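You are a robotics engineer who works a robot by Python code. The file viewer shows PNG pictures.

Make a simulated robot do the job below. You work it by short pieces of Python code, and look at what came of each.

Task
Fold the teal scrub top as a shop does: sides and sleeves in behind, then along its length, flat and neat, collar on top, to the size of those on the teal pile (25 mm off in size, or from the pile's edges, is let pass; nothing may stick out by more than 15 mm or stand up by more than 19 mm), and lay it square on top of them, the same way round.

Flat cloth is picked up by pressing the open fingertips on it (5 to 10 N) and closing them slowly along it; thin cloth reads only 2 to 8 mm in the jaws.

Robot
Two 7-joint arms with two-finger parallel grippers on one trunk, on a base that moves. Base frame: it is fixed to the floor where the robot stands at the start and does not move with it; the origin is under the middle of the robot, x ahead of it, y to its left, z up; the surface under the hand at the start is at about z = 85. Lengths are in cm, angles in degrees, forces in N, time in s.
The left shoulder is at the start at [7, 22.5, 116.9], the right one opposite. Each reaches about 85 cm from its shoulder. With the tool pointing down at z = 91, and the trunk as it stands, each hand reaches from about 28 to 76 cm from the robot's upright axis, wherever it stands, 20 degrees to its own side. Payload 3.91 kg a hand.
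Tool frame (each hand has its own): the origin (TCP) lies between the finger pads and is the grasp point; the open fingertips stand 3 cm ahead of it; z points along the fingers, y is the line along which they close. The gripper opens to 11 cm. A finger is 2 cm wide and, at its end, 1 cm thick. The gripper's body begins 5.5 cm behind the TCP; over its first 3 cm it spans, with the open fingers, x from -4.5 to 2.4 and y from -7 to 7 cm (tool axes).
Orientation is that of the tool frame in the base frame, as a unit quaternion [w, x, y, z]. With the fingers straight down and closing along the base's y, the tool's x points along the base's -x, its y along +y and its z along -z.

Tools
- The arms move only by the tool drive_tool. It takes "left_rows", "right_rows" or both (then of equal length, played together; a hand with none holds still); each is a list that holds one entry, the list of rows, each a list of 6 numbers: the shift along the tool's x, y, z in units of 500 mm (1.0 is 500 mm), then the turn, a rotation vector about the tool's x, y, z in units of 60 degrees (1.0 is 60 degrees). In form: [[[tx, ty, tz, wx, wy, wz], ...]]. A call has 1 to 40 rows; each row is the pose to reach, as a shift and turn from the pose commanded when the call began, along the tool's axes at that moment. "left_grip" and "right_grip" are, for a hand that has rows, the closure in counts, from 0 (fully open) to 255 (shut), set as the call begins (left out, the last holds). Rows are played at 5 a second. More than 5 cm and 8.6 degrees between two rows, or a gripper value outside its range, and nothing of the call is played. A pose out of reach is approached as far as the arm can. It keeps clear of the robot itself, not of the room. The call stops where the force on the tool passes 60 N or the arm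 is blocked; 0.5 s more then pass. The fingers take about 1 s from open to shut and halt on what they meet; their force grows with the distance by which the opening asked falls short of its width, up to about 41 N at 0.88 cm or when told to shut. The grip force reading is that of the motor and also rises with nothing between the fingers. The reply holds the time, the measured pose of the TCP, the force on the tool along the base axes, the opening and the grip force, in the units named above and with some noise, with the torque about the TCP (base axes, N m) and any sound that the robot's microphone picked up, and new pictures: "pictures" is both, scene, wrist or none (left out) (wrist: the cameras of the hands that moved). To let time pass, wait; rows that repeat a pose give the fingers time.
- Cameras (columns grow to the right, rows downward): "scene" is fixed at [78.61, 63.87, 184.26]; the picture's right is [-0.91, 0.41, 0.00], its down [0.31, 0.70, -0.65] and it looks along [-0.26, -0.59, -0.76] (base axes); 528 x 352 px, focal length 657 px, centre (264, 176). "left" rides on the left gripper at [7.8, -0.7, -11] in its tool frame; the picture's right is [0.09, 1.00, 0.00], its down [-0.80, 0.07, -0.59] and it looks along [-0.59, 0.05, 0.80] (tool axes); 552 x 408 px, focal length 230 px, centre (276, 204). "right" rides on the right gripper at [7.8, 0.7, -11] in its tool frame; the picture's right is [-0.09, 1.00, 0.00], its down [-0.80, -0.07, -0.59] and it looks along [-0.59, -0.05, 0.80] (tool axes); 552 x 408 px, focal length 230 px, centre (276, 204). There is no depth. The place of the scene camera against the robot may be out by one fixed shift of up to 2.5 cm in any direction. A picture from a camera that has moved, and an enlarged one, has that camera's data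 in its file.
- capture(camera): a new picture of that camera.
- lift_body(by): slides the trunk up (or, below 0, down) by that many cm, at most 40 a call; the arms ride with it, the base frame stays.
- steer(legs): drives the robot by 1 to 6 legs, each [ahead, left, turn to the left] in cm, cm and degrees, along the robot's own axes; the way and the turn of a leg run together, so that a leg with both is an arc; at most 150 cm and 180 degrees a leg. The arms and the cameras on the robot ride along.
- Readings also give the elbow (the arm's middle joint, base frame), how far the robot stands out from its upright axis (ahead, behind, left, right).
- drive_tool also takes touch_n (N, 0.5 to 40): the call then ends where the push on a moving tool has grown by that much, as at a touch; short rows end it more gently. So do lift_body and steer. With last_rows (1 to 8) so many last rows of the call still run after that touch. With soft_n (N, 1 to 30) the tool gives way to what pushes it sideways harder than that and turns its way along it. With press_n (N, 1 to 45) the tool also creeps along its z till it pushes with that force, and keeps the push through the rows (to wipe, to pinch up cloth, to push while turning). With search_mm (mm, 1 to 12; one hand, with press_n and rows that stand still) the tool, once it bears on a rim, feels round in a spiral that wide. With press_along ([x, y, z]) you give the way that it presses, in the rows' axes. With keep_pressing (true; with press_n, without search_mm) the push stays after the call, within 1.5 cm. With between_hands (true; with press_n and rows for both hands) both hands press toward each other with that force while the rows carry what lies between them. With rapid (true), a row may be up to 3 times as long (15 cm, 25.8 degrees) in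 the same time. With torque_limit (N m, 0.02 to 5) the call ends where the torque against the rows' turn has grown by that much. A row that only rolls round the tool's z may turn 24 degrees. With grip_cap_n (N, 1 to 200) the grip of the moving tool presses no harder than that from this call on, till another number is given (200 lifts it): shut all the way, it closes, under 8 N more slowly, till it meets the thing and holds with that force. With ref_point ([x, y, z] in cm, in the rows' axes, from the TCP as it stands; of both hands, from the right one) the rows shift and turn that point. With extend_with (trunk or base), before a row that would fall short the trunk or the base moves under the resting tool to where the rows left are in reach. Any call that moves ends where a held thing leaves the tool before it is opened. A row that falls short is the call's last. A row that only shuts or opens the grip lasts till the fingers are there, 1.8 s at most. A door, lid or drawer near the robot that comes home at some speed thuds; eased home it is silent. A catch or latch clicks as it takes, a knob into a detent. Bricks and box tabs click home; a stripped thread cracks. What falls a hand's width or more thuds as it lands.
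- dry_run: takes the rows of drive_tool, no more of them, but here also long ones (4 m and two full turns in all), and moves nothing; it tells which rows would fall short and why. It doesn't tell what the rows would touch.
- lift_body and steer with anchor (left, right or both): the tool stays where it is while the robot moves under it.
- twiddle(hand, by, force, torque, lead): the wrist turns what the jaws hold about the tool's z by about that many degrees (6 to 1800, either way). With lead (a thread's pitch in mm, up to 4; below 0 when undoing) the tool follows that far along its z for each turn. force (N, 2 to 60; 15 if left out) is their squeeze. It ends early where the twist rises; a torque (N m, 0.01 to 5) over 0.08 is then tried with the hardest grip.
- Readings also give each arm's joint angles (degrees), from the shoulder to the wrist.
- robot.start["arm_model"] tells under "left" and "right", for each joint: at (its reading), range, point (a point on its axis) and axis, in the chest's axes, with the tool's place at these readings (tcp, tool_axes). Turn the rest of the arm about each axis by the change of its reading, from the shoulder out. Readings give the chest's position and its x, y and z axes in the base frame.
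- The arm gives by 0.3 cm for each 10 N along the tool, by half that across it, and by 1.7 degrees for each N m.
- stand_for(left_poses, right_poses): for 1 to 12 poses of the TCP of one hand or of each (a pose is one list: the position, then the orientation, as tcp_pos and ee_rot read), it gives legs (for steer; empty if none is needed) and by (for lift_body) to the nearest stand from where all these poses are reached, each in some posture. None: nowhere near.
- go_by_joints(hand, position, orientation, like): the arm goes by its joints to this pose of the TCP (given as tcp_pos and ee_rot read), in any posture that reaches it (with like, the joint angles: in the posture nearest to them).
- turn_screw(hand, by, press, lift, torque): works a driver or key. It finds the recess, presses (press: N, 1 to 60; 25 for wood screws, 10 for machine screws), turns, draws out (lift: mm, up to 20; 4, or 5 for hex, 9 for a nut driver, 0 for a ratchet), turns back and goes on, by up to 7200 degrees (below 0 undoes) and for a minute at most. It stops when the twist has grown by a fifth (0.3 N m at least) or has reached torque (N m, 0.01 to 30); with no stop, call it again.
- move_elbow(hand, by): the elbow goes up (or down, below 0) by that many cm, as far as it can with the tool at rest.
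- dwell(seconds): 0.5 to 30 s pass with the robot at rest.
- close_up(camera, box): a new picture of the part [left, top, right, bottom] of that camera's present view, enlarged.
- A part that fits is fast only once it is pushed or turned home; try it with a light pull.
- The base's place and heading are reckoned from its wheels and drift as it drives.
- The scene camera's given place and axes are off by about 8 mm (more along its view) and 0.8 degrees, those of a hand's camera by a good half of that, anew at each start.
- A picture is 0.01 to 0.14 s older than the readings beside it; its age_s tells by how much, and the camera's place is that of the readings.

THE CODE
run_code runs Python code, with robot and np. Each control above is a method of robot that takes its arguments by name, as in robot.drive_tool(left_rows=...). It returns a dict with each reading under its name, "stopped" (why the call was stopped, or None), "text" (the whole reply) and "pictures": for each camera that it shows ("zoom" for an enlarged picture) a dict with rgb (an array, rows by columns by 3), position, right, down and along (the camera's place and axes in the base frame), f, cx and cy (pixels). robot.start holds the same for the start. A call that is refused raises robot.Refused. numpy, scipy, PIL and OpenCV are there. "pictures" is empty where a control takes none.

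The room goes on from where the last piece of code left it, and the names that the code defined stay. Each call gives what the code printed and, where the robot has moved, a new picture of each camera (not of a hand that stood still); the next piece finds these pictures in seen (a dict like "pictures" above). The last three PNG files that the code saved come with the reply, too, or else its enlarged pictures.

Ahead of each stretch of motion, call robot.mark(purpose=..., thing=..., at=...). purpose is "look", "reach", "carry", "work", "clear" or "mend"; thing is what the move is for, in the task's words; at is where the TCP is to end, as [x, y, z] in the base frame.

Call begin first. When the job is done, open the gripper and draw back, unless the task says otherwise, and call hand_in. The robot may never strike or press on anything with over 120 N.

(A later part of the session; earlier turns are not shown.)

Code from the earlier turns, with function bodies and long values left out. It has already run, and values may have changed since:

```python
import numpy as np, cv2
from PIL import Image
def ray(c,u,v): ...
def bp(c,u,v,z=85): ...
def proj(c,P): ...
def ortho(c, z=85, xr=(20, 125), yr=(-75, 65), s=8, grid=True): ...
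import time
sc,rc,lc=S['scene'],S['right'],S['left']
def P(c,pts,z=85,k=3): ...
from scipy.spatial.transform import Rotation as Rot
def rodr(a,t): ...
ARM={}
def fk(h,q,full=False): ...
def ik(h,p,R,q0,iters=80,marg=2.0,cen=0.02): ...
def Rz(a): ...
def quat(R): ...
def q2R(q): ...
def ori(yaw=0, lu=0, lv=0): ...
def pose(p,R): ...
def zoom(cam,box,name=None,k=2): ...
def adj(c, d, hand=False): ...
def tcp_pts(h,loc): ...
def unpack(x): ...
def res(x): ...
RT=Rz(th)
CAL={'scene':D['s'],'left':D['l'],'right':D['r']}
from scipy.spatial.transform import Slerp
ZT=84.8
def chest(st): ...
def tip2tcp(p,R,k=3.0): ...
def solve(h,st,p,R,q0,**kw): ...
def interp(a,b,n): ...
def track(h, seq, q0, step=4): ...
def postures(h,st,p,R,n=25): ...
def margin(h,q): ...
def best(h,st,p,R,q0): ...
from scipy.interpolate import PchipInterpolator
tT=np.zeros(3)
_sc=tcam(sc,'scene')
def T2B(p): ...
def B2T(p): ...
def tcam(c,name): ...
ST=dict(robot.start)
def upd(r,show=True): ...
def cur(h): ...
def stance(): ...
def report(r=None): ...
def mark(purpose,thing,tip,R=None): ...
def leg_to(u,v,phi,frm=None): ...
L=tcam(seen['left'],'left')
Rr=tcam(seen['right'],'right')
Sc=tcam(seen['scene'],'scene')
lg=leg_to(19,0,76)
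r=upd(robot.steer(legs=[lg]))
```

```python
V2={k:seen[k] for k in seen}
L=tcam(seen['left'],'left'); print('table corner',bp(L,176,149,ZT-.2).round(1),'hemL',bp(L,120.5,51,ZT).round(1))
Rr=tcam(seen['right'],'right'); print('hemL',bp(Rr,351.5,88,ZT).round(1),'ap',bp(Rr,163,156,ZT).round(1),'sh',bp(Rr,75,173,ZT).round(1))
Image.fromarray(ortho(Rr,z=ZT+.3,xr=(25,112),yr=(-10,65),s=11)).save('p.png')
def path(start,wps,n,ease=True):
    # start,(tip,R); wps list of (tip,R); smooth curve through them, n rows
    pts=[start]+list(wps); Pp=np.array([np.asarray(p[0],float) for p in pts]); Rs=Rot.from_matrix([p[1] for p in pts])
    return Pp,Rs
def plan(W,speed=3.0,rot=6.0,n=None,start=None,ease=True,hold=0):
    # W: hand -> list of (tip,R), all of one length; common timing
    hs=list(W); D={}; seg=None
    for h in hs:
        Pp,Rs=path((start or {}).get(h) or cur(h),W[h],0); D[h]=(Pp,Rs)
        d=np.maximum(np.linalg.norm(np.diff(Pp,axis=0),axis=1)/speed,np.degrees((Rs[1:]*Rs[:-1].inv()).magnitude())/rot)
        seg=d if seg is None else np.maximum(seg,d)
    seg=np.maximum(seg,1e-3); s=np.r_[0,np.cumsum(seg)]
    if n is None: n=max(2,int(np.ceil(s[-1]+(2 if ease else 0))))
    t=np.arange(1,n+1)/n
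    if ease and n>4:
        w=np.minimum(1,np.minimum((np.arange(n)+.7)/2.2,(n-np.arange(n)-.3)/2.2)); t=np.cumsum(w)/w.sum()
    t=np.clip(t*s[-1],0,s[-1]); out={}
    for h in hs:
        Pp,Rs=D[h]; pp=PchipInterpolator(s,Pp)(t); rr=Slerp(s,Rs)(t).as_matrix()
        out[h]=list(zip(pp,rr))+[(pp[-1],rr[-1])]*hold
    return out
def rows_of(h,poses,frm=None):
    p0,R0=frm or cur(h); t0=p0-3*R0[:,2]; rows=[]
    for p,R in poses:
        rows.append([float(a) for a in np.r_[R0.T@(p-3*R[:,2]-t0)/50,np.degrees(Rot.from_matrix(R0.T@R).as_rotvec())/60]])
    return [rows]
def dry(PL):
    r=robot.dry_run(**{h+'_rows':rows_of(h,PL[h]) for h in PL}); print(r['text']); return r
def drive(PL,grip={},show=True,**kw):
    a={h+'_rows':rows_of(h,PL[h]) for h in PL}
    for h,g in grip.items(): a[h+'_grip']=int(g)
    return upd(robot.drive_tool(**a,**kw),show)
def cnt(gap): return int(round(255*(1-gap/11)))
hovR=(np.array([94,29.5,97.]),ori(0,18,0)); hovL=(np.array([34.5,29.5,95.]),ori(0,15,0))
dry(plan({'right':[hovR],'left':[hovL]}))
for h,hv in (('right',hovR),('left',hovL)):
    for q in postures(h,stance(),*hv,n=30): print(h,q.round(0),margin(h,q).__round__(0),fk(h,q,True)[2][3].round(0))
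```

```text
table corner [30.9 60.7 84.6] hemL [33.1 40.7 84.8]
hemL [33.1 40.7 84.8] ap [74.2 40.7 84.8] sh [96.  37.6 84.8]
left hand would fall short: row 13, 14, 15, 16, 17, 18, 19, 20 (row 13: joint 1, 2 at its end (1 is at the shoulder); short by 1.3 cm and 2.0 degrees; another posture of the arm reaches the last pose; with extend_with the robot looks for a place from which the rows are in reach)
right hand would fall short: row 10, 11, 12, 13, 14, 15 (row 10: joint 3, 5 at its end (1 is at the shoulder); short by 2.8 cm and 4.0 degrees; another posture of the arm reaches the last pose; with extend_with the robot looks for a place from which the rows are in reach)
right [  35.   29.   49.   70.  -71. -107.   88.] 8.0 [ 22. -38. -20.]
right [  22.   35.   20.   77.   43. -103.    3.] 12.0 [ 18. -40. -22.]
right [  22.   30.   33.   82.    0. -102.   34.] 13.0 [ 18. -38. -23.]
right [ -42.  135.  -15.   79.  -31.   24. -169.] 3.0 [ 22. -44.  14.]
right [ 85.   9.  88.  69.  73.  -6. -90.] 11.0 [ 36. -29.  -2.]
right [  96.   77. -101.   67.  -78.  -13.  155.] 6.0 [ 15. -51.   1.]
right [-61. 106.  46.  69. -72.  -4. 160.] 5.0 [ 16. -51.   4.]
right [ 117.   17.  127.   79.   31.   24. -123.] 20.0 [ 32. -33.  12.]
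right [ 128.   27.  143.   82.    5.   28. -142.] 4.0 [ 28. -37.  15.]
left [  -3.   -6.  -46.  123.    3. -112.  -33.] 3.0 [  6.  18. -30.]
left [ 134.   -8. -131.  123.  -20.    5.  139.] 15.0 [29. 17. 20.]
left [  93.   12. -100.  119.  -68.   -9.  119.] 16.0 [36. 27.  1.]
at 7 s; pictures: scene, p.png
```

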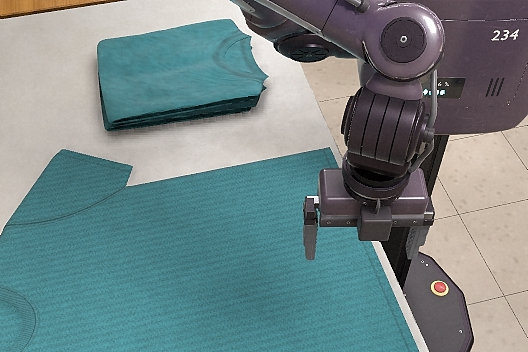

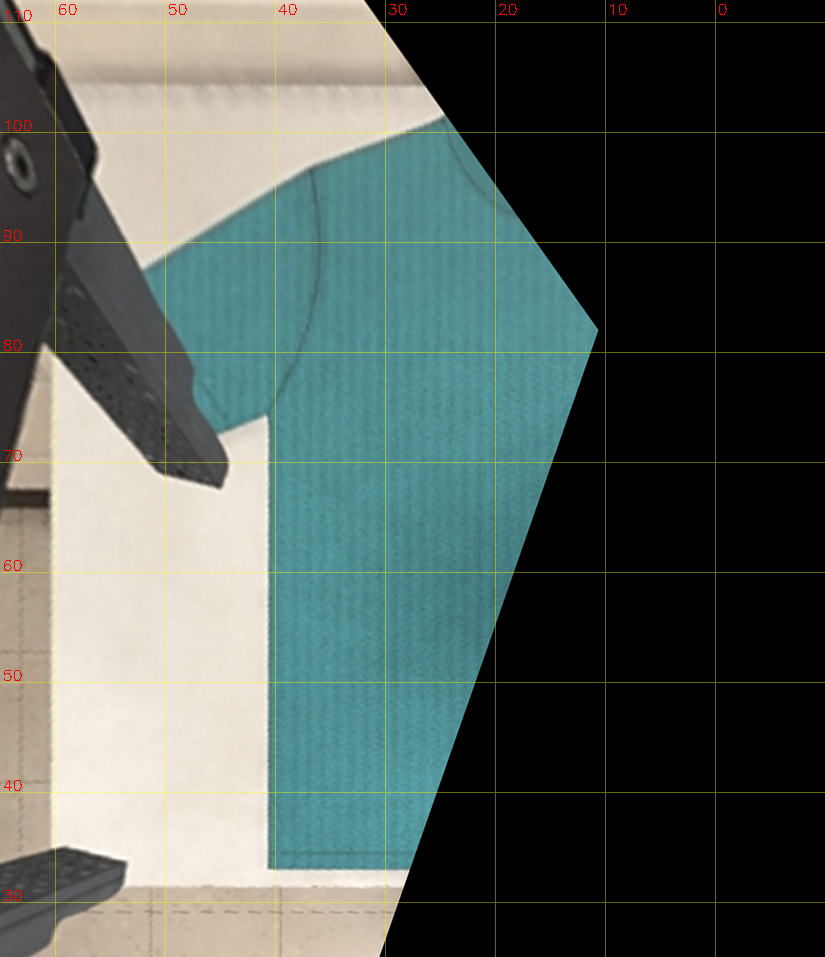

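```python
def jpath(h,q1):
    q0=np.array(ST[h+'_joint angles']); Rc,tc=chest(stance())
    for t in np.linspace(0,1,9):
        p,R,pts,_=fk(h,q0+(q1-q0)*t,True); print('  ',round(t,2),'tcp',(Rc@p+tc).round(0),'z',(Rc@R[:,2]).round(1),'elbow',(Rc@pts[3]+tc).round(0))
hR=(np.array([89,29.5,100.]),ori(0,28,0)); hL=(np.array([34.5,30,98.]),ori(0,15,0))
qR,e,r=best('right',stance(),*hR,[22,30,33,82,0,-102,34]); print(qR.round(0),e,r); jpath('right',qR)
qL,e,r=best('left',stance(),*hL,[93,12,-100,119,-68,-9,119]); print(qL.round(0),e,r); jpath('left',qL)
```

```text
[  10.   29.   28.  100.    3. -103.   42.] 0.004540590282014774 0.02114142663586626
   0.0 tcp [ 46.  36. 121.] z [ 0.  0. -1.] elbow [ 62.  11. 149.]
   0.12 tcp [ 36.  43. 120.] z [-0.2  0.3 -0.9] elbow [ 63.  16. 144.]
   0.25 tcp [ 26.  48. 125.] z [-0.5  0.5 -0.7] elbow [ 63.  21. 139.]
   0.38 tcp [ 22.  53. 134.] z [-0.6  0.7 -0.3] elbow [ 64.  23. 132.]
   0.5 tcp [ 30.  58. 142.] z [-0.5  0.9  0. ] elbow [ 64.  24. 124.]
   0.62 tcp [ 46.  62. 142.] z [-0.   1.   0.1] elbow [ 63.  22. 117.]
   0.75 tcp [ 66.  60. 133.] z [ 0.4  0.9 -0.1] elbow [ 62.  18. 110.]
   0.88 tcp [ 81.  48. 117.] z [ 0.6  0.5 -0.6] elbow [ 61.  12. 105.]
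   1.0 tcp [ 88.  30. 103.] z [ 0.5  0.  -0.9] elbow [ 59.   5. 102.]
[ 103.   12. -101.  121.  -64.   -2.  123.] 0.0031133230692599934 0.016932882882102245
   0.0 tcp [  6.  50. 126.] z [ 0.  0. -1.] elbow [-13.  27. 151.]
   0.12 tcp [ -5.  52. 126.] z [ 0.2  0.1 -1. ] elbow [-22.  22. 146.]
   0.25 tcp [-10.  52. 120.] z [ 0.3  0.2 -0.9] elbow [-28.  20. 139.]
   0.38 tcp [ -6.  52. 113.] z [ 0.5  0.1 -0.8] elbow [-30.  21. 130.]
   0.5 tcp [  4.  51. 109.] z [ 0.7  0.  -0.8] elbow [-28.  26. 123.]
   0.62 tcp [ 17.  48. 108.] z [ 0.7 -0.1 -0.7] elbow [-23.  33. 120.]
   0.75 tcp [ 28.  42. 108.] z [ 0.6 -0.2 -0.8] elbow [-15.  39. 121.]
   0.88 tcp [ 34.  34. 106.] z [ 0.5 -0.2 -0.9] elbow [ -6.  43. 126.]
   1.0 tcp [ 34.  30. 101.] z [ 0.3 -0.  -1. ] elbow [  2.  43. 133.]
at 7 s; pictures: none, as the robot has not moved
```

```python
def byj(h,tip,R,like):
    p=pose(np.asarray(tip,float)-3*R[:,2],R)
    return upd(robot.go_by_joints(hand=h,position=p[:3],orientation=p[3:],like=[float(a) for a in like]))
mark('reach','shoulder of the teal scrub top',[97.5,29.5,85])
r=byj('right',*hR,qR)
mark('reach','hem of the teal scrub top',[34.5,29.5,85])
r=byj('left',*hL,qL)
```

```text
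t 14.6 stopped: None
  left tip [  5.81  49.99 123.12] z [-0. -0. -1.] y [-0.97  0.24 -0.  ] F [-2.  -1.4 -0.3] gap 11.0 0.0 q [-20, 146, 40, 101, -83, 51, 135]
  right tip [ 88.97  29.56 100.02] z [ 0.47  0.   -0.88] y [-0.  1. -0.] F [1.4 0.9 0.5] gap 11.0 0.0 q [10, 29, 28, 100, 2, -104, 43]
  stance [ 19.3   0.9  75.8 126.9]
t 20.2 stopped: None
  left tip [34.48 30.04 98.  ] z [ 0.26 -0.   -0.97] y [-0.  1. -0.] F [-0.4 -1.3  0.6] gap 11.0 0.1 q [101, 13, -99, 120, -66, -2, 122]
  right tip [ 89.03  29.53 100.02] z [ 0.47 -0.   -0.88] y [-0.  1. -0.] F [-0.2 -0.  -1.3] gap 11.0 0.1 q [10, 29, 28, 101, 2, -104, 43]
  stance [ 19.3   0.9  75.8 126.8]
at 20 s; pictures: scene, right, left
```

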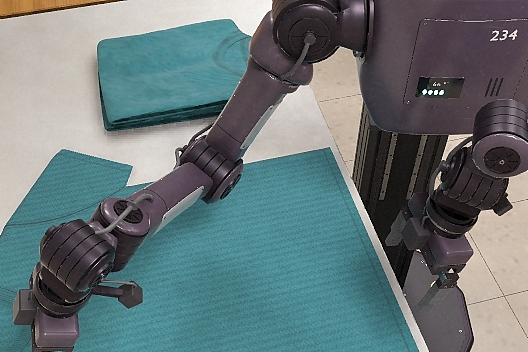

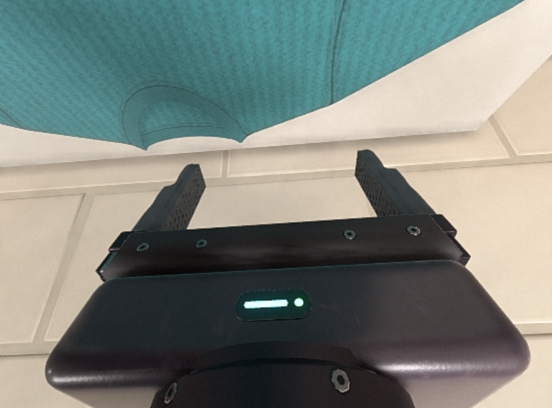

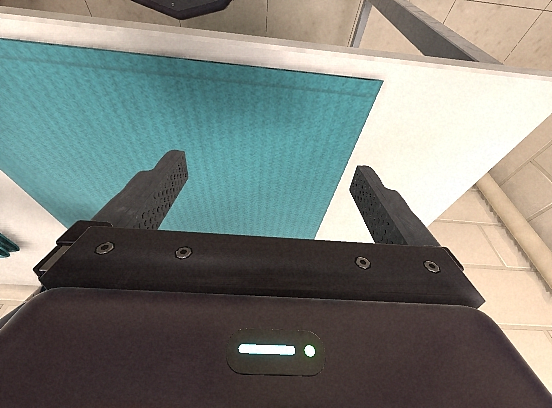

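```python
V3={k:seen[k] for k in seen}
z1=zoom('right',[100,60,270,186],'z1')
z2=zoom('left',[280,40,400,129],'z2')
z3=zoom('right',[0,0,400,296])
a=ortho(tcam(z3,'right'),z=ZT+.4,xr=(80,110),yr=(-10,55),s=16)
b=ortho(tcam(seen['left'],'left'),z=ZT+.4,xr=(25,50),yr=(-10,55),s=16)
Image.fromarray(np.vstack([a,b])).save('p.png')
```

```text
at 20 s; pictures: z1.png, z2.png, p.png
```

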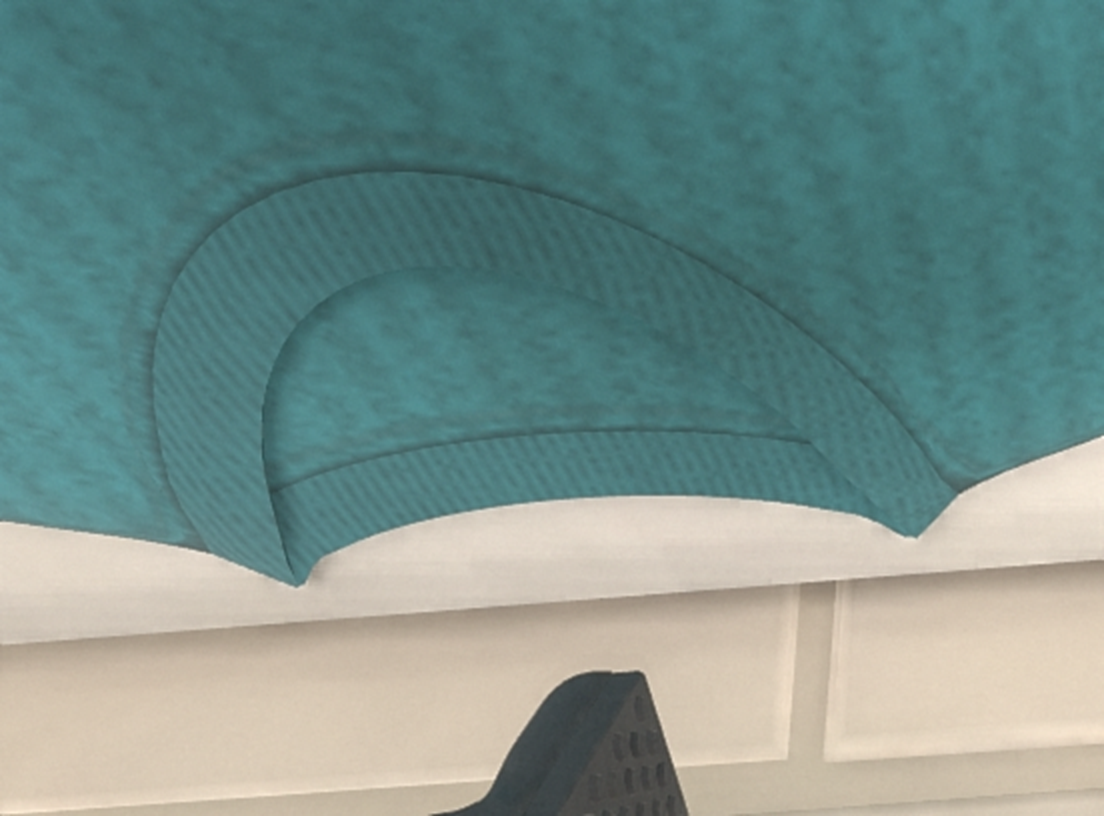

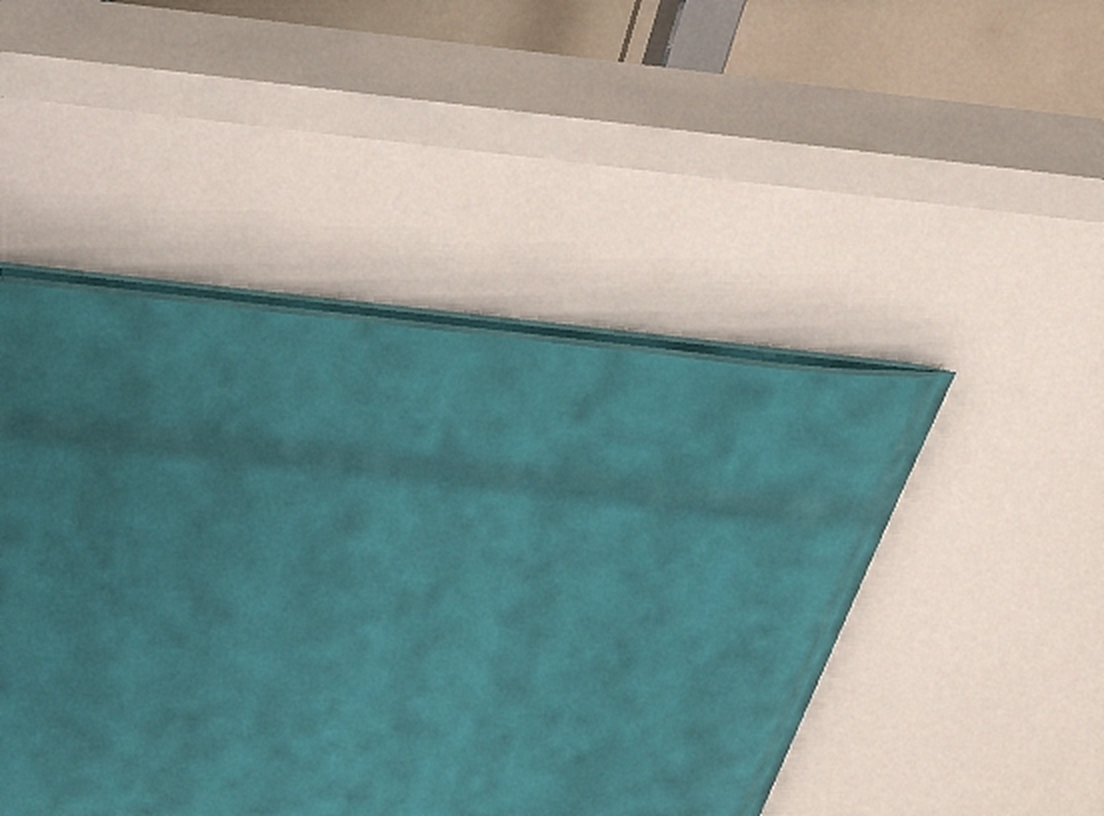

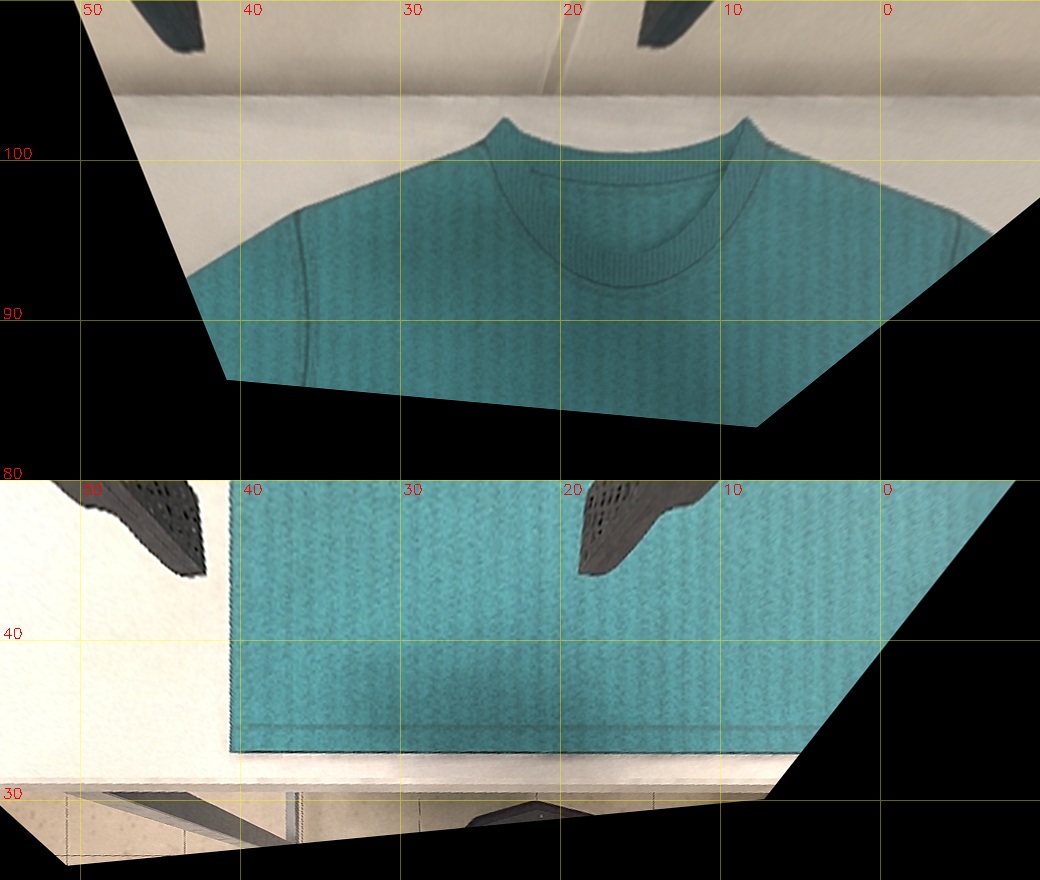

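```python
def A_(*a): return np.array(a,float)
gR=(A_(97.5,29.4,85),ori(0,10,0)); gL=(A_(34.6,29.4,85),ori(0,10,0))
def both(v,z,du,oR,oL): return (A_(97.5+du,v,z),ori(0,*oR)),(A_(34.6+du,v,z),ori(0,*oL))
seq=[both(29.4,85,0,(10,0),(10,0)),both(37,110,-1.5,(25,15),(15,10)),both(47,137,-3.5,(35,40),(30,25)),
     both(36,125,-3.5,(32,35),(15,20)),both(24,114,-3.5,(30,30),(8,15)),
     both(24+30,114,-3.5,(35,45),(15,30)),both(10+30,99,-3.5,(25,42),(15,35)),both(-6+30,86,-3.5,(15,40),(15,35))]
PL=plan({'right':[s[0] for s in seq],'left':[s[1] for s in seq]},n=40,ease=False)
r=dry(PL)
for i,(p,R) in enumerate(PL['left']): print(i+1,p.round(0),end='; ')
```

```text
left hand would fall short: row 23, 24, 25, 38, 39, 40 (row 23: the arm would meet the robot's body; short by 1.0 cm and 1.0 degrees; another posture of the arm reaches the last pose; with extend_with the robot looks for a place from which the rows are in reach)
1 [35. 30. 92.]; 2 [35. 29. 88.]; 3 [35. 29. 86.]; 4 [35. 29. 85.]; 5 [35. 30. 87.]; 6 [34. 31. 90.]; 7 [34. 32. 95.]; 8 [ 34.  34. 100.]; 9 [ 33.  36. 106.]; 10 [ 33.  37. 111.]; 11 [ 33.  39. 115.]; 12 [ 32.  41. 121.]; 13 [ 32.  43. 126.]; 14 [ 32.  45. 131.]; 15 [ 31.  46. 135.]; 16 [ 31.  47. 137.]; 17 [ 31.  47. 136.]; 18 [ 31.  44. 134.]; 19 [ 31.  40. 129.]; 20 [ 31.  36. 125.]; 21 [ 31.  33. 122.]; 22 [ 31.  28. 118.]; 23 [ 31.  25. 115.]; 24 [ 31.  24. 114.]; 25 [ 31.  26. 114.]; 26 [ 31.  31. 114.]; 27 [ 31.  37. 114.]; 28 [ 31.  44. 114.]; 29 [ 31.  50. 114.]; 30 [ 31.  53. 114.]; 31 [ 31.  54. 114.]; 32 [ 31.  52. 112.]; 33 [ 31.  49. 108.]; 34 [ 31.  45. 104.]; 35 [ 31.  41. 100.]; 36 [31. 38. 97.]; 37 [31. 34. 94.]; 38 [31. 31. 91.]; 39 [31. 28. 89.]; 40 [31. 24. 86.];
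at 20 s; pictures: scene
```

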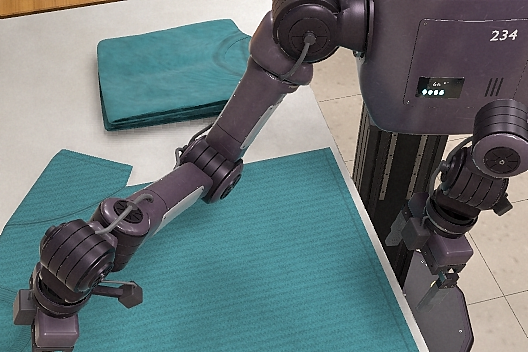

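```python
seq=[both(29.4,85,0,(10,0),(10,0)),both(38,110,-1.5,(25,15),(15,10)),both(49,137,-3.5,(35,42),(30,25)),
     both(38,126,-3.5,(32,35),(15,15)),both(27,116,-3.5,(30,30),(8,12)),
     both(27+31,116,-3.5,(38,55),(15,25)),both(11+31,100,-3.5,(25,42),(12,20)),both(-4+31,86,-3.5,(12,25),(10,12))]
PL=plan({'right':[s[0] for s in seq],'left':[s[1] for s in seq]},n=40,ease=False)
r=dry(PL)
```

```text
every row is in reach
at 20 s; pictures: scene
```

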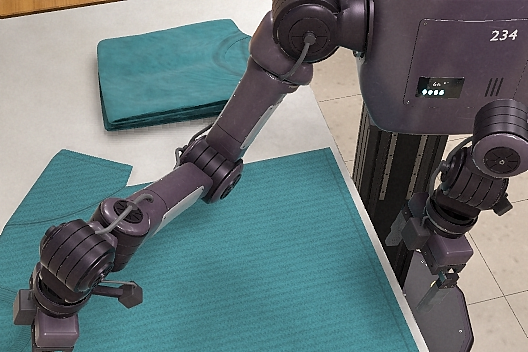

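```python
mark('reach','teal scrub top, left fold line at shoulder and hem',gR[0],gR[1])
up=A_(0,0,1.4)
PL=plan({'right':[(gR[0]+A_(-1.5,0,6),ori(0,13,0)),(gR[0]+up+A_(-.25,0,0),gR[1])],'left':[(gL[0]+A_(0,0,6),ori(0,12,0)),(gL[0]+up+A_(-.25,0,0),gL[1])]},speed=2.5)
t0=time.time()
r=drive(PL,grip={'left':cnt(4),'right':cnt(4)})
def still(hs,n): return {h+'_rows':[[[0.]*6]*n] for h in hs}
r=upd(robot.drive_tool(**still(('left','right'),5),press_n=7)); print(r['text'][:600]); print(time.time()-t0)
```

```text
t 22.4 stopped: None
  left tip [34.33 29.38 86.36] z [ 0.17  0.   -0.99] y [0. 1. 0.] F [-0.5 -1.4  0.1] gap 3.98 0.1 q [90, 5, -112, 110, -60, -12, 116]
  right tip [97.31 29.41 86.37] z [ 0.17  0.   -0.99] y [-0.  1.  0.] F [-2.1  1.4  0.4] gap 4.07 0.1 q [29, 32, 36, 56, -2, -89, 32]
  stance [ 19.3   0.9  75.8 126.8]
t 23.8 stopped: None
  left tip [34.5  29.41 85.59] z [ 0.17  0.   -0.99] y [0. 1. 0.] F [-1.  -0.8  1.4] gap 3.98 0.1 q [89, 4, -113, 108, -60, -13, 115]
  right tip [97.45 29.4  85.54] z [ 0.17  0.   -0.98] y [-0.  1.  0.] F [-0.5  0.4 -0.1] gap 4.07 0.1 q [29, 32, 36, 55, -2, -87, 32]
  stance [ 19.3   0.9  75.8 126.8]
t: 23.8
left_tcp_pos: [38.32, 23.49, 88.55]
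left_ee_rot: [0.084, 0.082, 0.993, -0.005]
left_wrist_force: [-1.1, -0.6, 1.4]
left_mean force: [-0.85, -1.02, 0.68]
left_torque: [0.3, -0.14, 0.0]
left_finger_gap: 3.98
left_finger_force: 0.1
left_joint angles: [88.8, 4.1, -112.9, 108.4, -59.6, -12.9, 115.4]
left_elbow: [12.8, 40.6, 125.4]
right_tcp_pos: [100.42, 13.27, 88.49]
right_ee_rot: [0.087, 0.081, 0.993, -0.007]
right_wrist_force: [-0.4, 0.5, -0.1]
right_mean force: [0.24, 0.56, 0.33]
right_torque: [-0.1, 0.02, -0.02]
right_finger_gap: 4.07
right_finger_force: 0.1
right_joint angles: [28.7, 
7.312301158905029
at 24 s; pictures: scene, right, left
```

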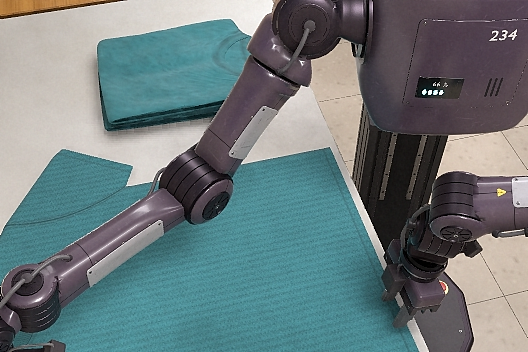

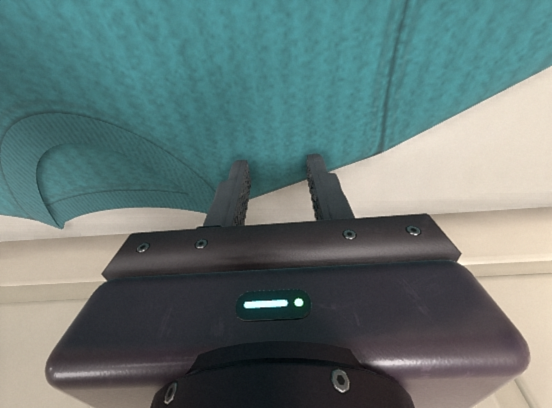

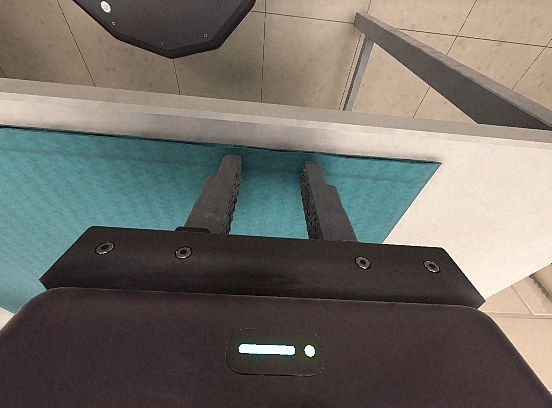

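```python
r=upd(robot.drive_tool(**still(('left','right'),7),press_n=7.5)); print(r['left_mean force'],r['right_mean force'])
z1=zoom('right',[200,110,360,228],'z1'); z2=zoom('left',[190,110,350,228],'z2')
```

```text
t 25.5 stopped: None
  left tip [34.47 29.39 85.42] z [ 0.17  0.   -0.99] y [-0.  1.  0.] F [-0.1 -0.9  6.7] gap 3.98 0.0 q [88, 4, -113, 108, -60, -13, 115]
  right tip [97.54 29.4  85.16] z [ 0.18  0.   -0.98] y [-0.  1.  0.] F [-2.8  0.2  7.7] gap 4.07 0.0 q [29, 32, 36, 53, -2, -86, 32]
  stance [ 19.3   0.9  75.8 126.8]
[-0.7, -0.57, 5.39] [-1.72, 0.52, 5.02]
at 26 s; pictures: scene, right, z1.png, z2.png
```

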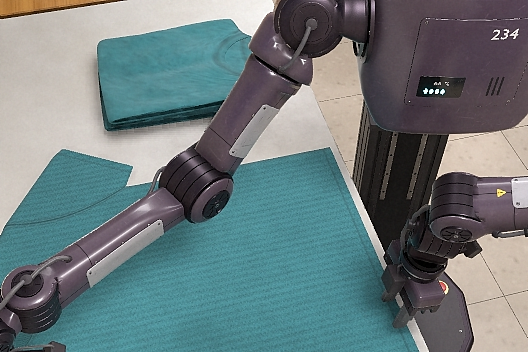

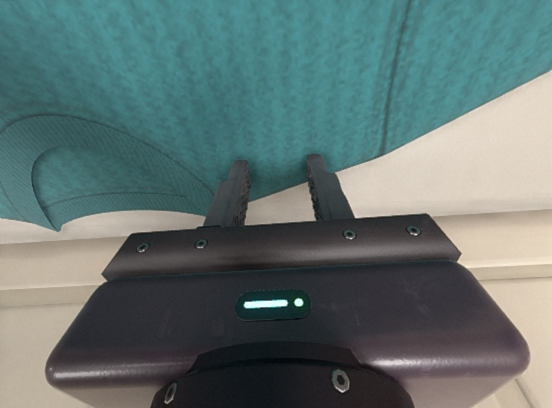

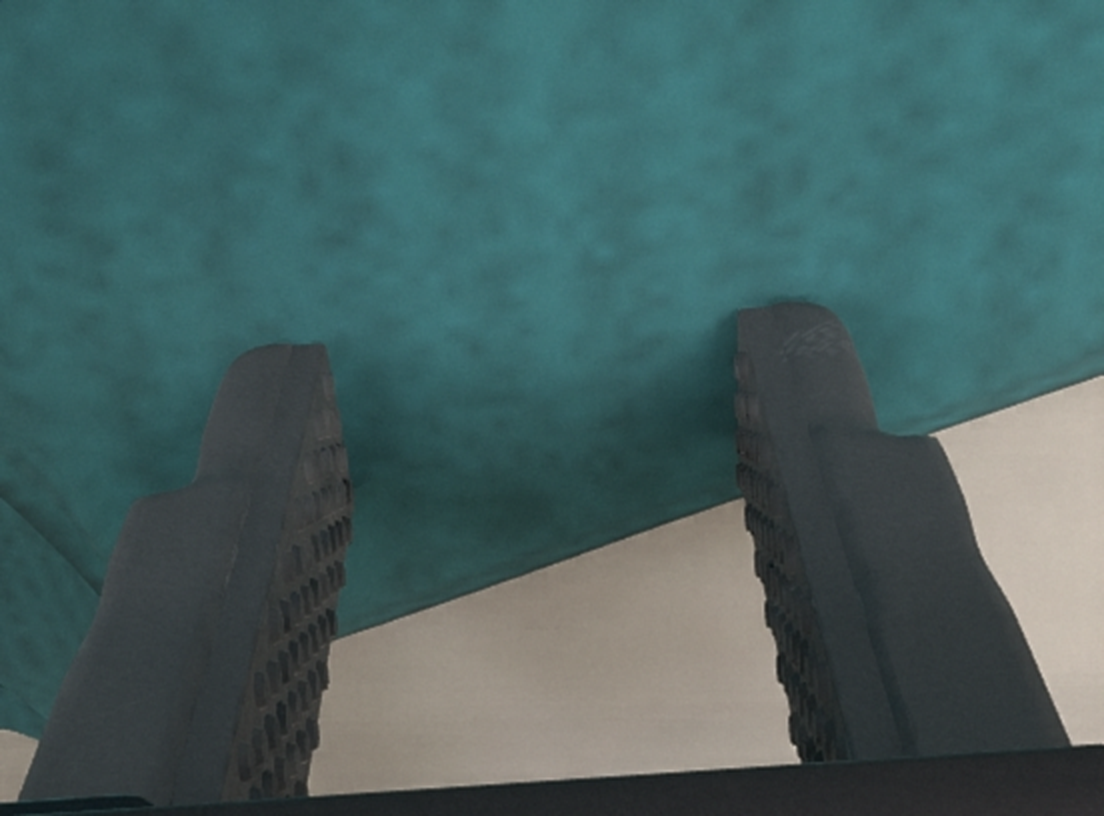

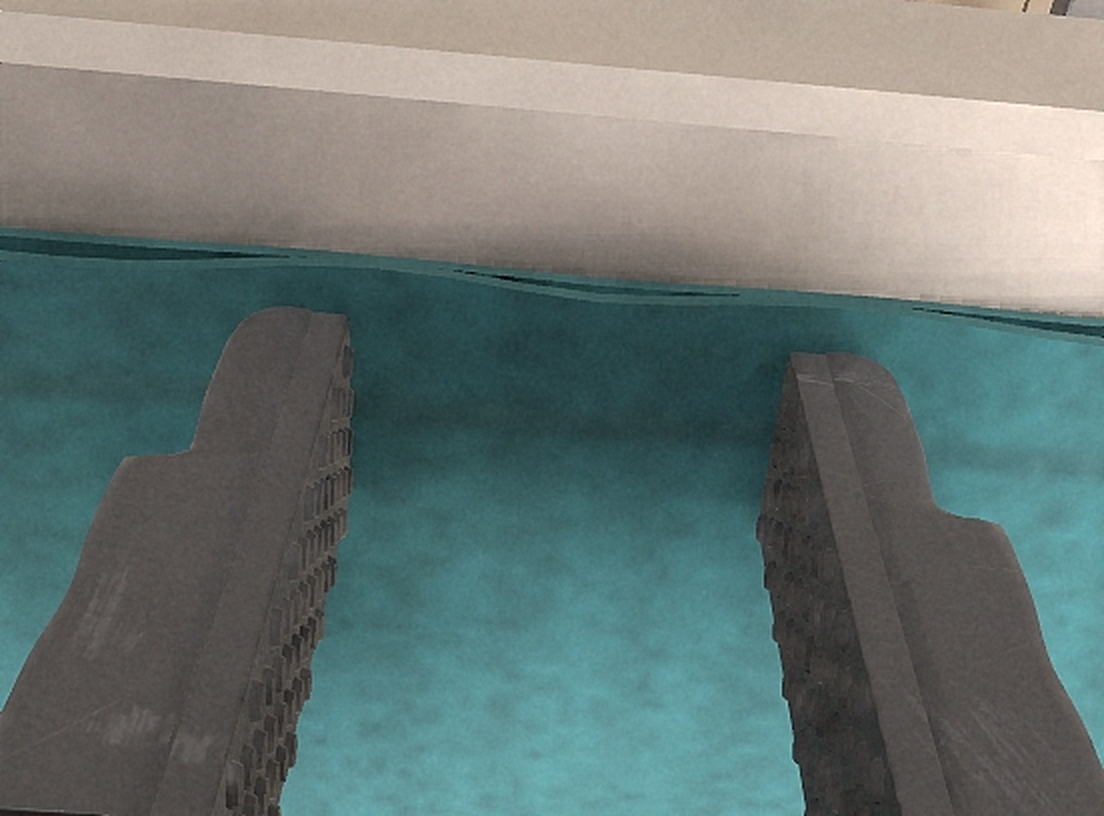

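```python
r=upd(robot.drive_tool(**still(('left','right'),10),press_n=7.5,left_grip=255,right_grip=255,grip_cap_n=7.5))
z1=zoom('right',[200,110,360,228],'z1'); z2=zoom('left',[190,110,350,228],'z2')
```

```text
t 30.5 stopped: None
  left tip [34.59 29.37 85.45] z [ 0.18  0.   -0.98] y [0. 1. 0.] F [-0.5 -0.5  7.3] gap 0.5 8.6 q [88, 4, -113, 108, -59, -13, 115]
  right tip [97.62 29.39 85.17] z [ 0.18  0.   -0.98] y [0. 1. 0.] F [-1.2 -1.1  7.6] gap 0.52 6.1 q [29, 32, 36, 53, -2, -86, 32]
  stance [ 19.3   0.9  75.8 126.8]
at 31 s; pictures: scene, right, left, z1.png, z2.png
```

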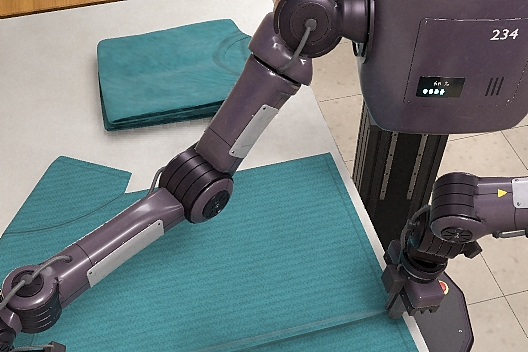

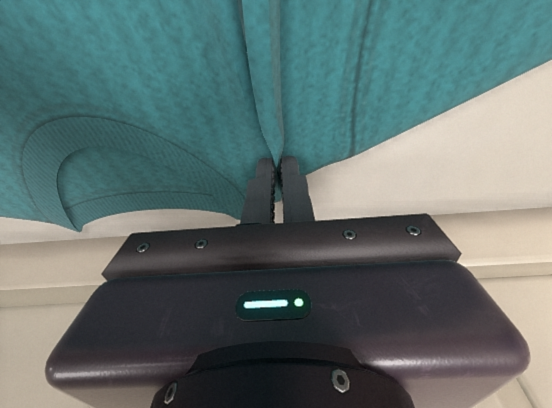

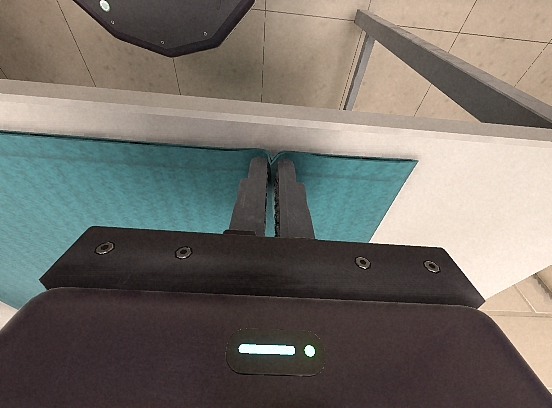

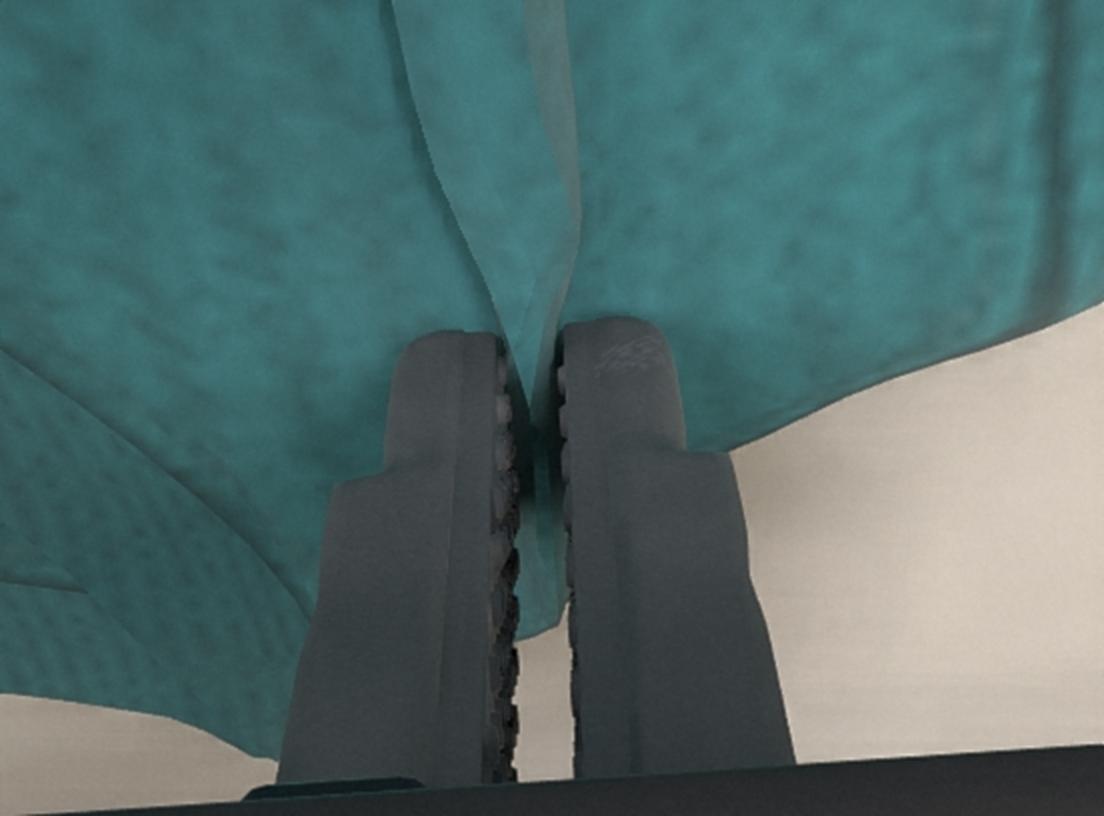

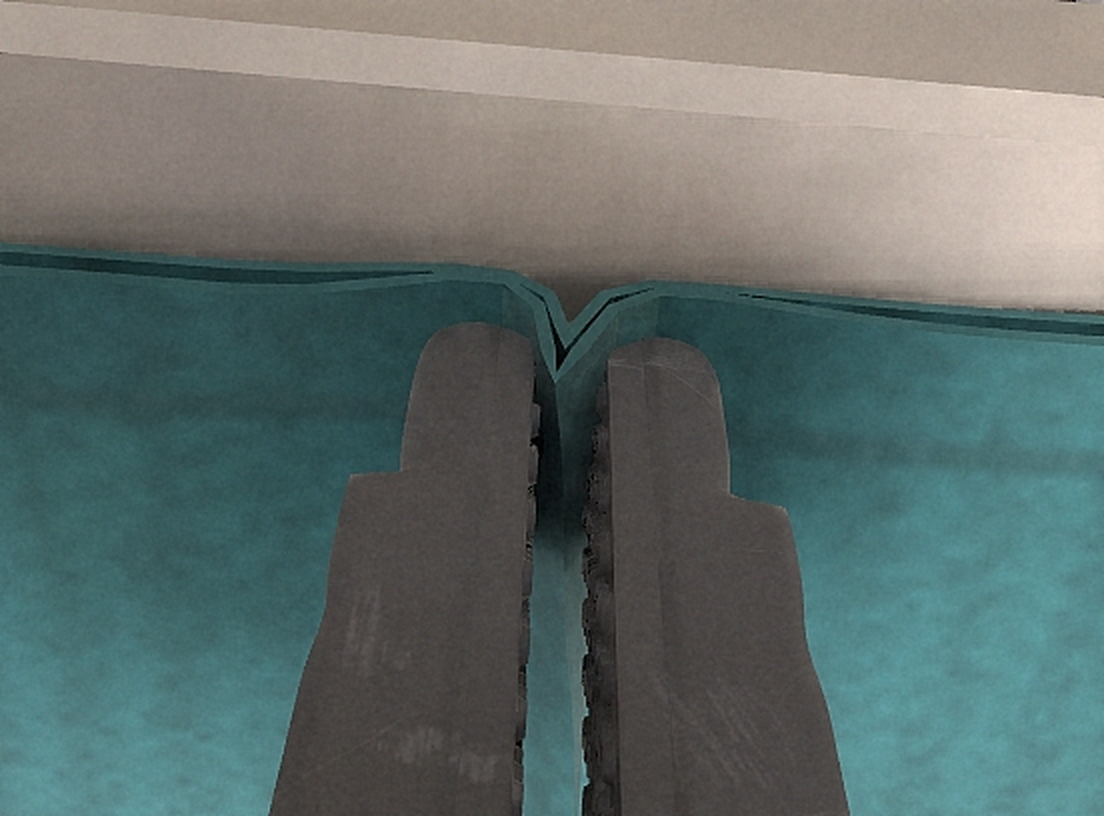

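```python
mark('work','teal scrub top: lift by the left fold line to turn it face down',[94,49,137],ori(0,35,42))
r=upd(robot.drive_tool(**still(('left','right'),3),left_grip=255,right_grip=255,grip_cap_n=30))
def both(v,z,du,oR,oL,sp=0): return (A_(97.6+du+sp/2,v,z),ori(0,*oR)),(A_(34.6+du-sp/2,v,z),ori(0,*oL))
def two(seq): return {'right':[s[0] for s in seq],'left':[s[1] for s in seq]}
t0=time.time()
PL=plan(two([both(29.6,89,0,(10,0),(10,0)),both(34,103,-1,(18,10),(13,7))]),speed=2.2)
r=drive(PL); print(time.time()-t0)
```

```text
t 31.7 stopped: None
  left tip [34.59 29.36 85.45] z [ 0.18  0.   -0.98] y [-0.  1.  0.] F [-0.7 -0.2  7.6] gap 0.41 24.7 q [88, 4, -113, 108, -59, -14, 115]
  right tip [97.62 29.41 85.18] z [ 0.18  0.   -0.98] y [-0.  1.  0.] F [-1.7 -0.8  6.9] gap 0.38 25.6 q [29, 32, 36, 53, -2, -86, 32]
  stance [ 19.3   0.9  75.8 126.8]
t 34.6 stopped: None
  left tip [ 33.7   34.03 102.67] z [ 0.22  0.12 -0.97] y [0.   0.99 0.12] F [-1.4 -0.7  0.1] gap 0.41 23.6 q [111, 13, -98, 120, -70, 3, 122]
  right tip [ 96.62  33.97 102.54] z [ 0.3   0.16 -0.94] y [0.01 0.99 0.17] F [-1.4  0.2 -2.2] gap 0.34 24.9 q [35, 30, 35, 76, 0, -100, 33]
  stance [ 19.3   0.9  75.8 126.8]
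30.449100017547607
at 35 s; pictures: scene, right, left
```

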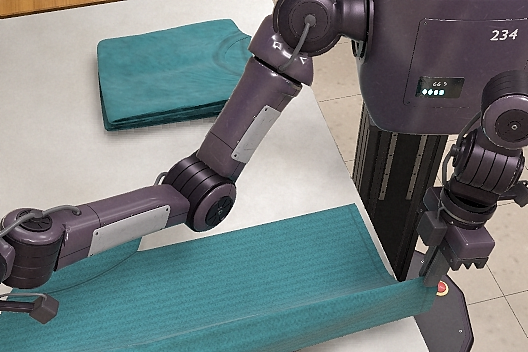

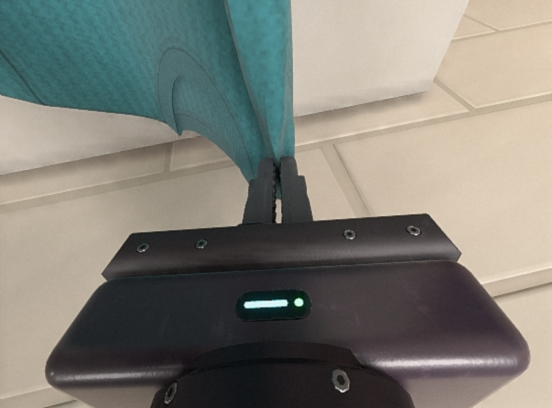

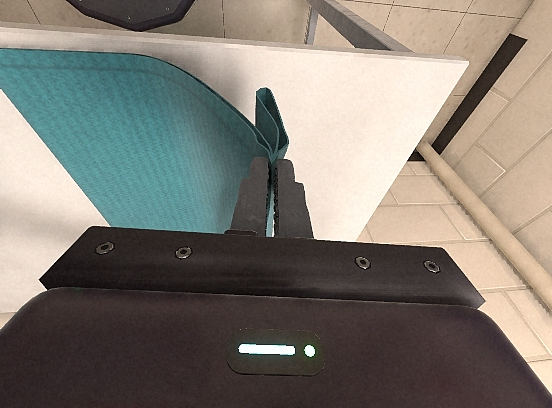

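```python
PL=plan(two([both(40,119,-2,(24,24),(18,15)),both(49,137.5,-3,(30,42),(27,25))]),speed=2.2,hold=2)
d=dry(PL)
if 'every row' in d['text']: r=drive(PL)
```

```text
every row is in reach
t 40.4 stopped: None
  left tip [ 31.54  49.02 137.51] z [ 0.46  0.38 -0.8 ] y [0.   0.9  0.43] F [ 1.2 -1.4 -0.5] gap 0.4 23.5 q [148, 27, -98, 94, -72, 31, 88]
  right tip [ 94.32  48.92 137.42] z [ 0.5   0.58 -0.64] y [-0.    0.74  0.67] F [ 1.7 -0.7 -1. ] gap 0.34 24.3 q [79, 31, 12, 64, 7, -95, 46]
  stance [ 19.3   0.9  75.8 126.9]
at 41 s; pictures: scene, right, left
```

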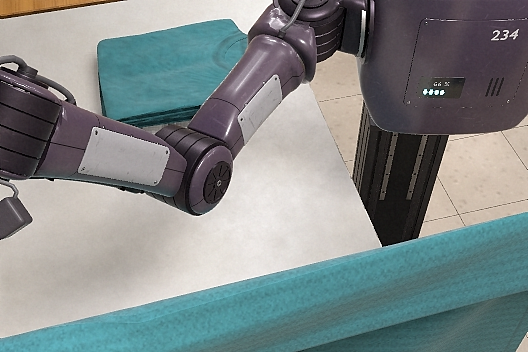

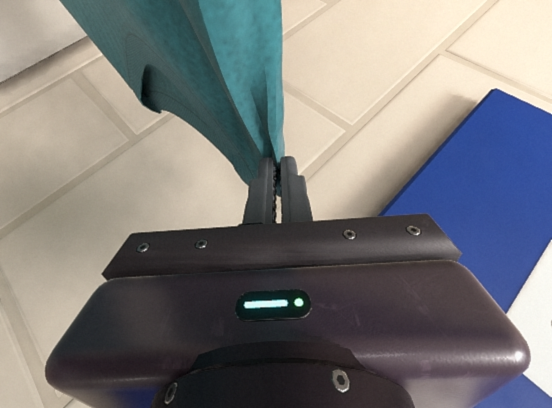

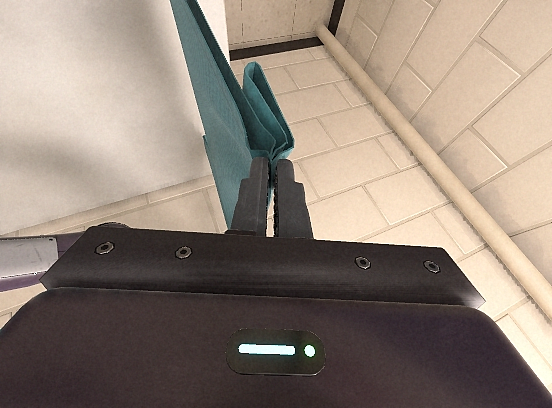

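```python
z1=zoom('left',[150,90,300,240],'z1')
L=tcam(seen['left'],'left'); print(L['position'].round(1))
for p in ([83,49,86],[83,49,88],[83,47,85],[70,49,95],[30,49,101],[71,49,100],[93,49,104]): print(p,proj(L,p).round(0),(2*proj(tcam(z1,'left'),p)).round(0))
```

```text
[ 18.7  44.9 145.1]
[83, 49, 86] [205. 140.] [443. 271.]
[83, 49, 88] [207. 144.] [452. 294.]
[83, 47, 85] [199. 139.] [408. 267.]
[70, 49, 95] [205. 131.] [444. 225.]
[30, 49, 101] [155. -72.] [ 173. -884.]
[71, 49, 100] [211. 147.] [474. 309.]
[93, 49, 104] [224. 196.] [548. 575.]
at 44 s; pictures: z1.png
```

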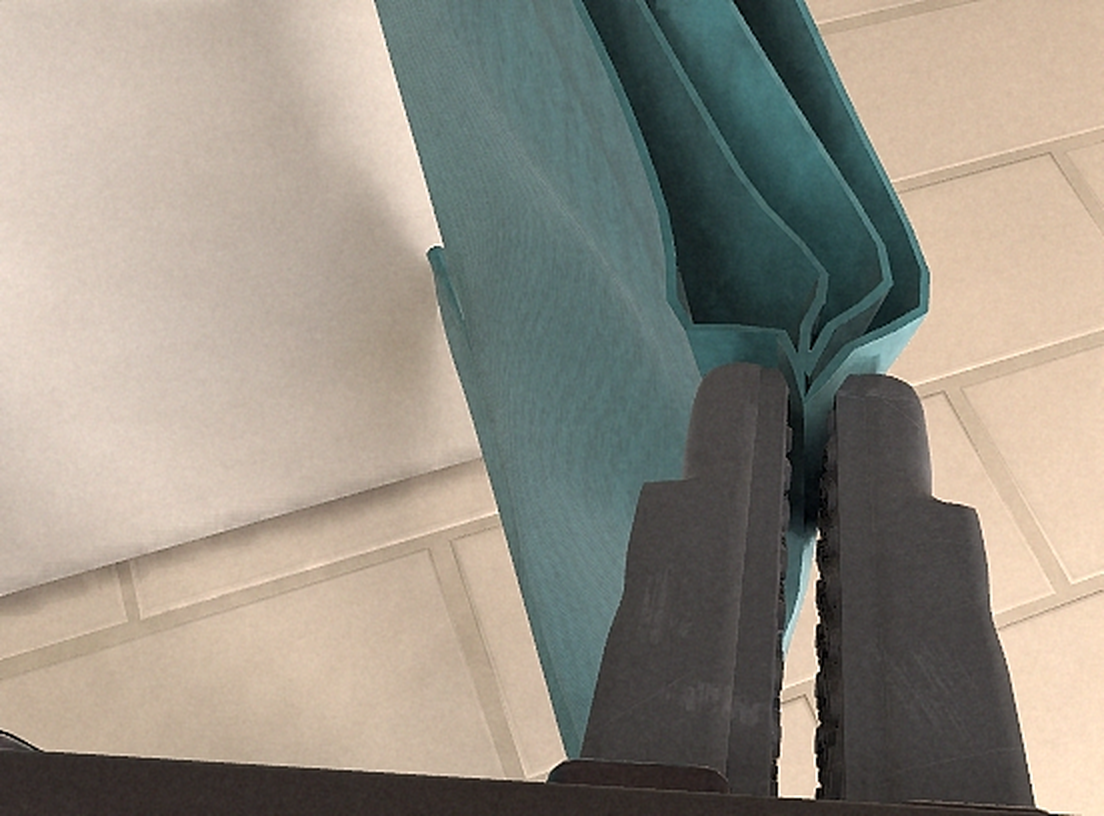

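```python
mark('work','teal scrub top: lay it face down with the first side folded on its back',[95.6,-4,86.5],ori(0,12,25))
PL=plan(two([both(44,134.5,-2.2,(30,40),(24,22)),both(36,126,-2,(29,34),(15,16)),both(27.5,117,-2,(28,28),(8,11))]),speed=1.7,hold=1)
d=dry(PL)
if 'every row' in d['text']: r=drive(PL)
```

```text
every row is in reach
t 48.0 stopped: None
  left tip [ 32.56  27.39 117.06] z [ 0.14  0.19 -0.97] y [0.   0.98 0.19] F [-0.2 -0.   0.5] gap 0.4 22.8 q [141, 10, -87, 122, -70, 33, 135]
  right tip [ 95.67  27.48 117.03] z [ 0.47  0.42 -0.78] y [-0.    0.88  0.47] F [-0.5  1.3  0.2] gap 0.32 23.8 q [41, 25, 51, 100, -9, -107, 31]
  stance [ 19.3   0.9  75.8 126.8]
at 48 s; pictures: scene, right, left
```

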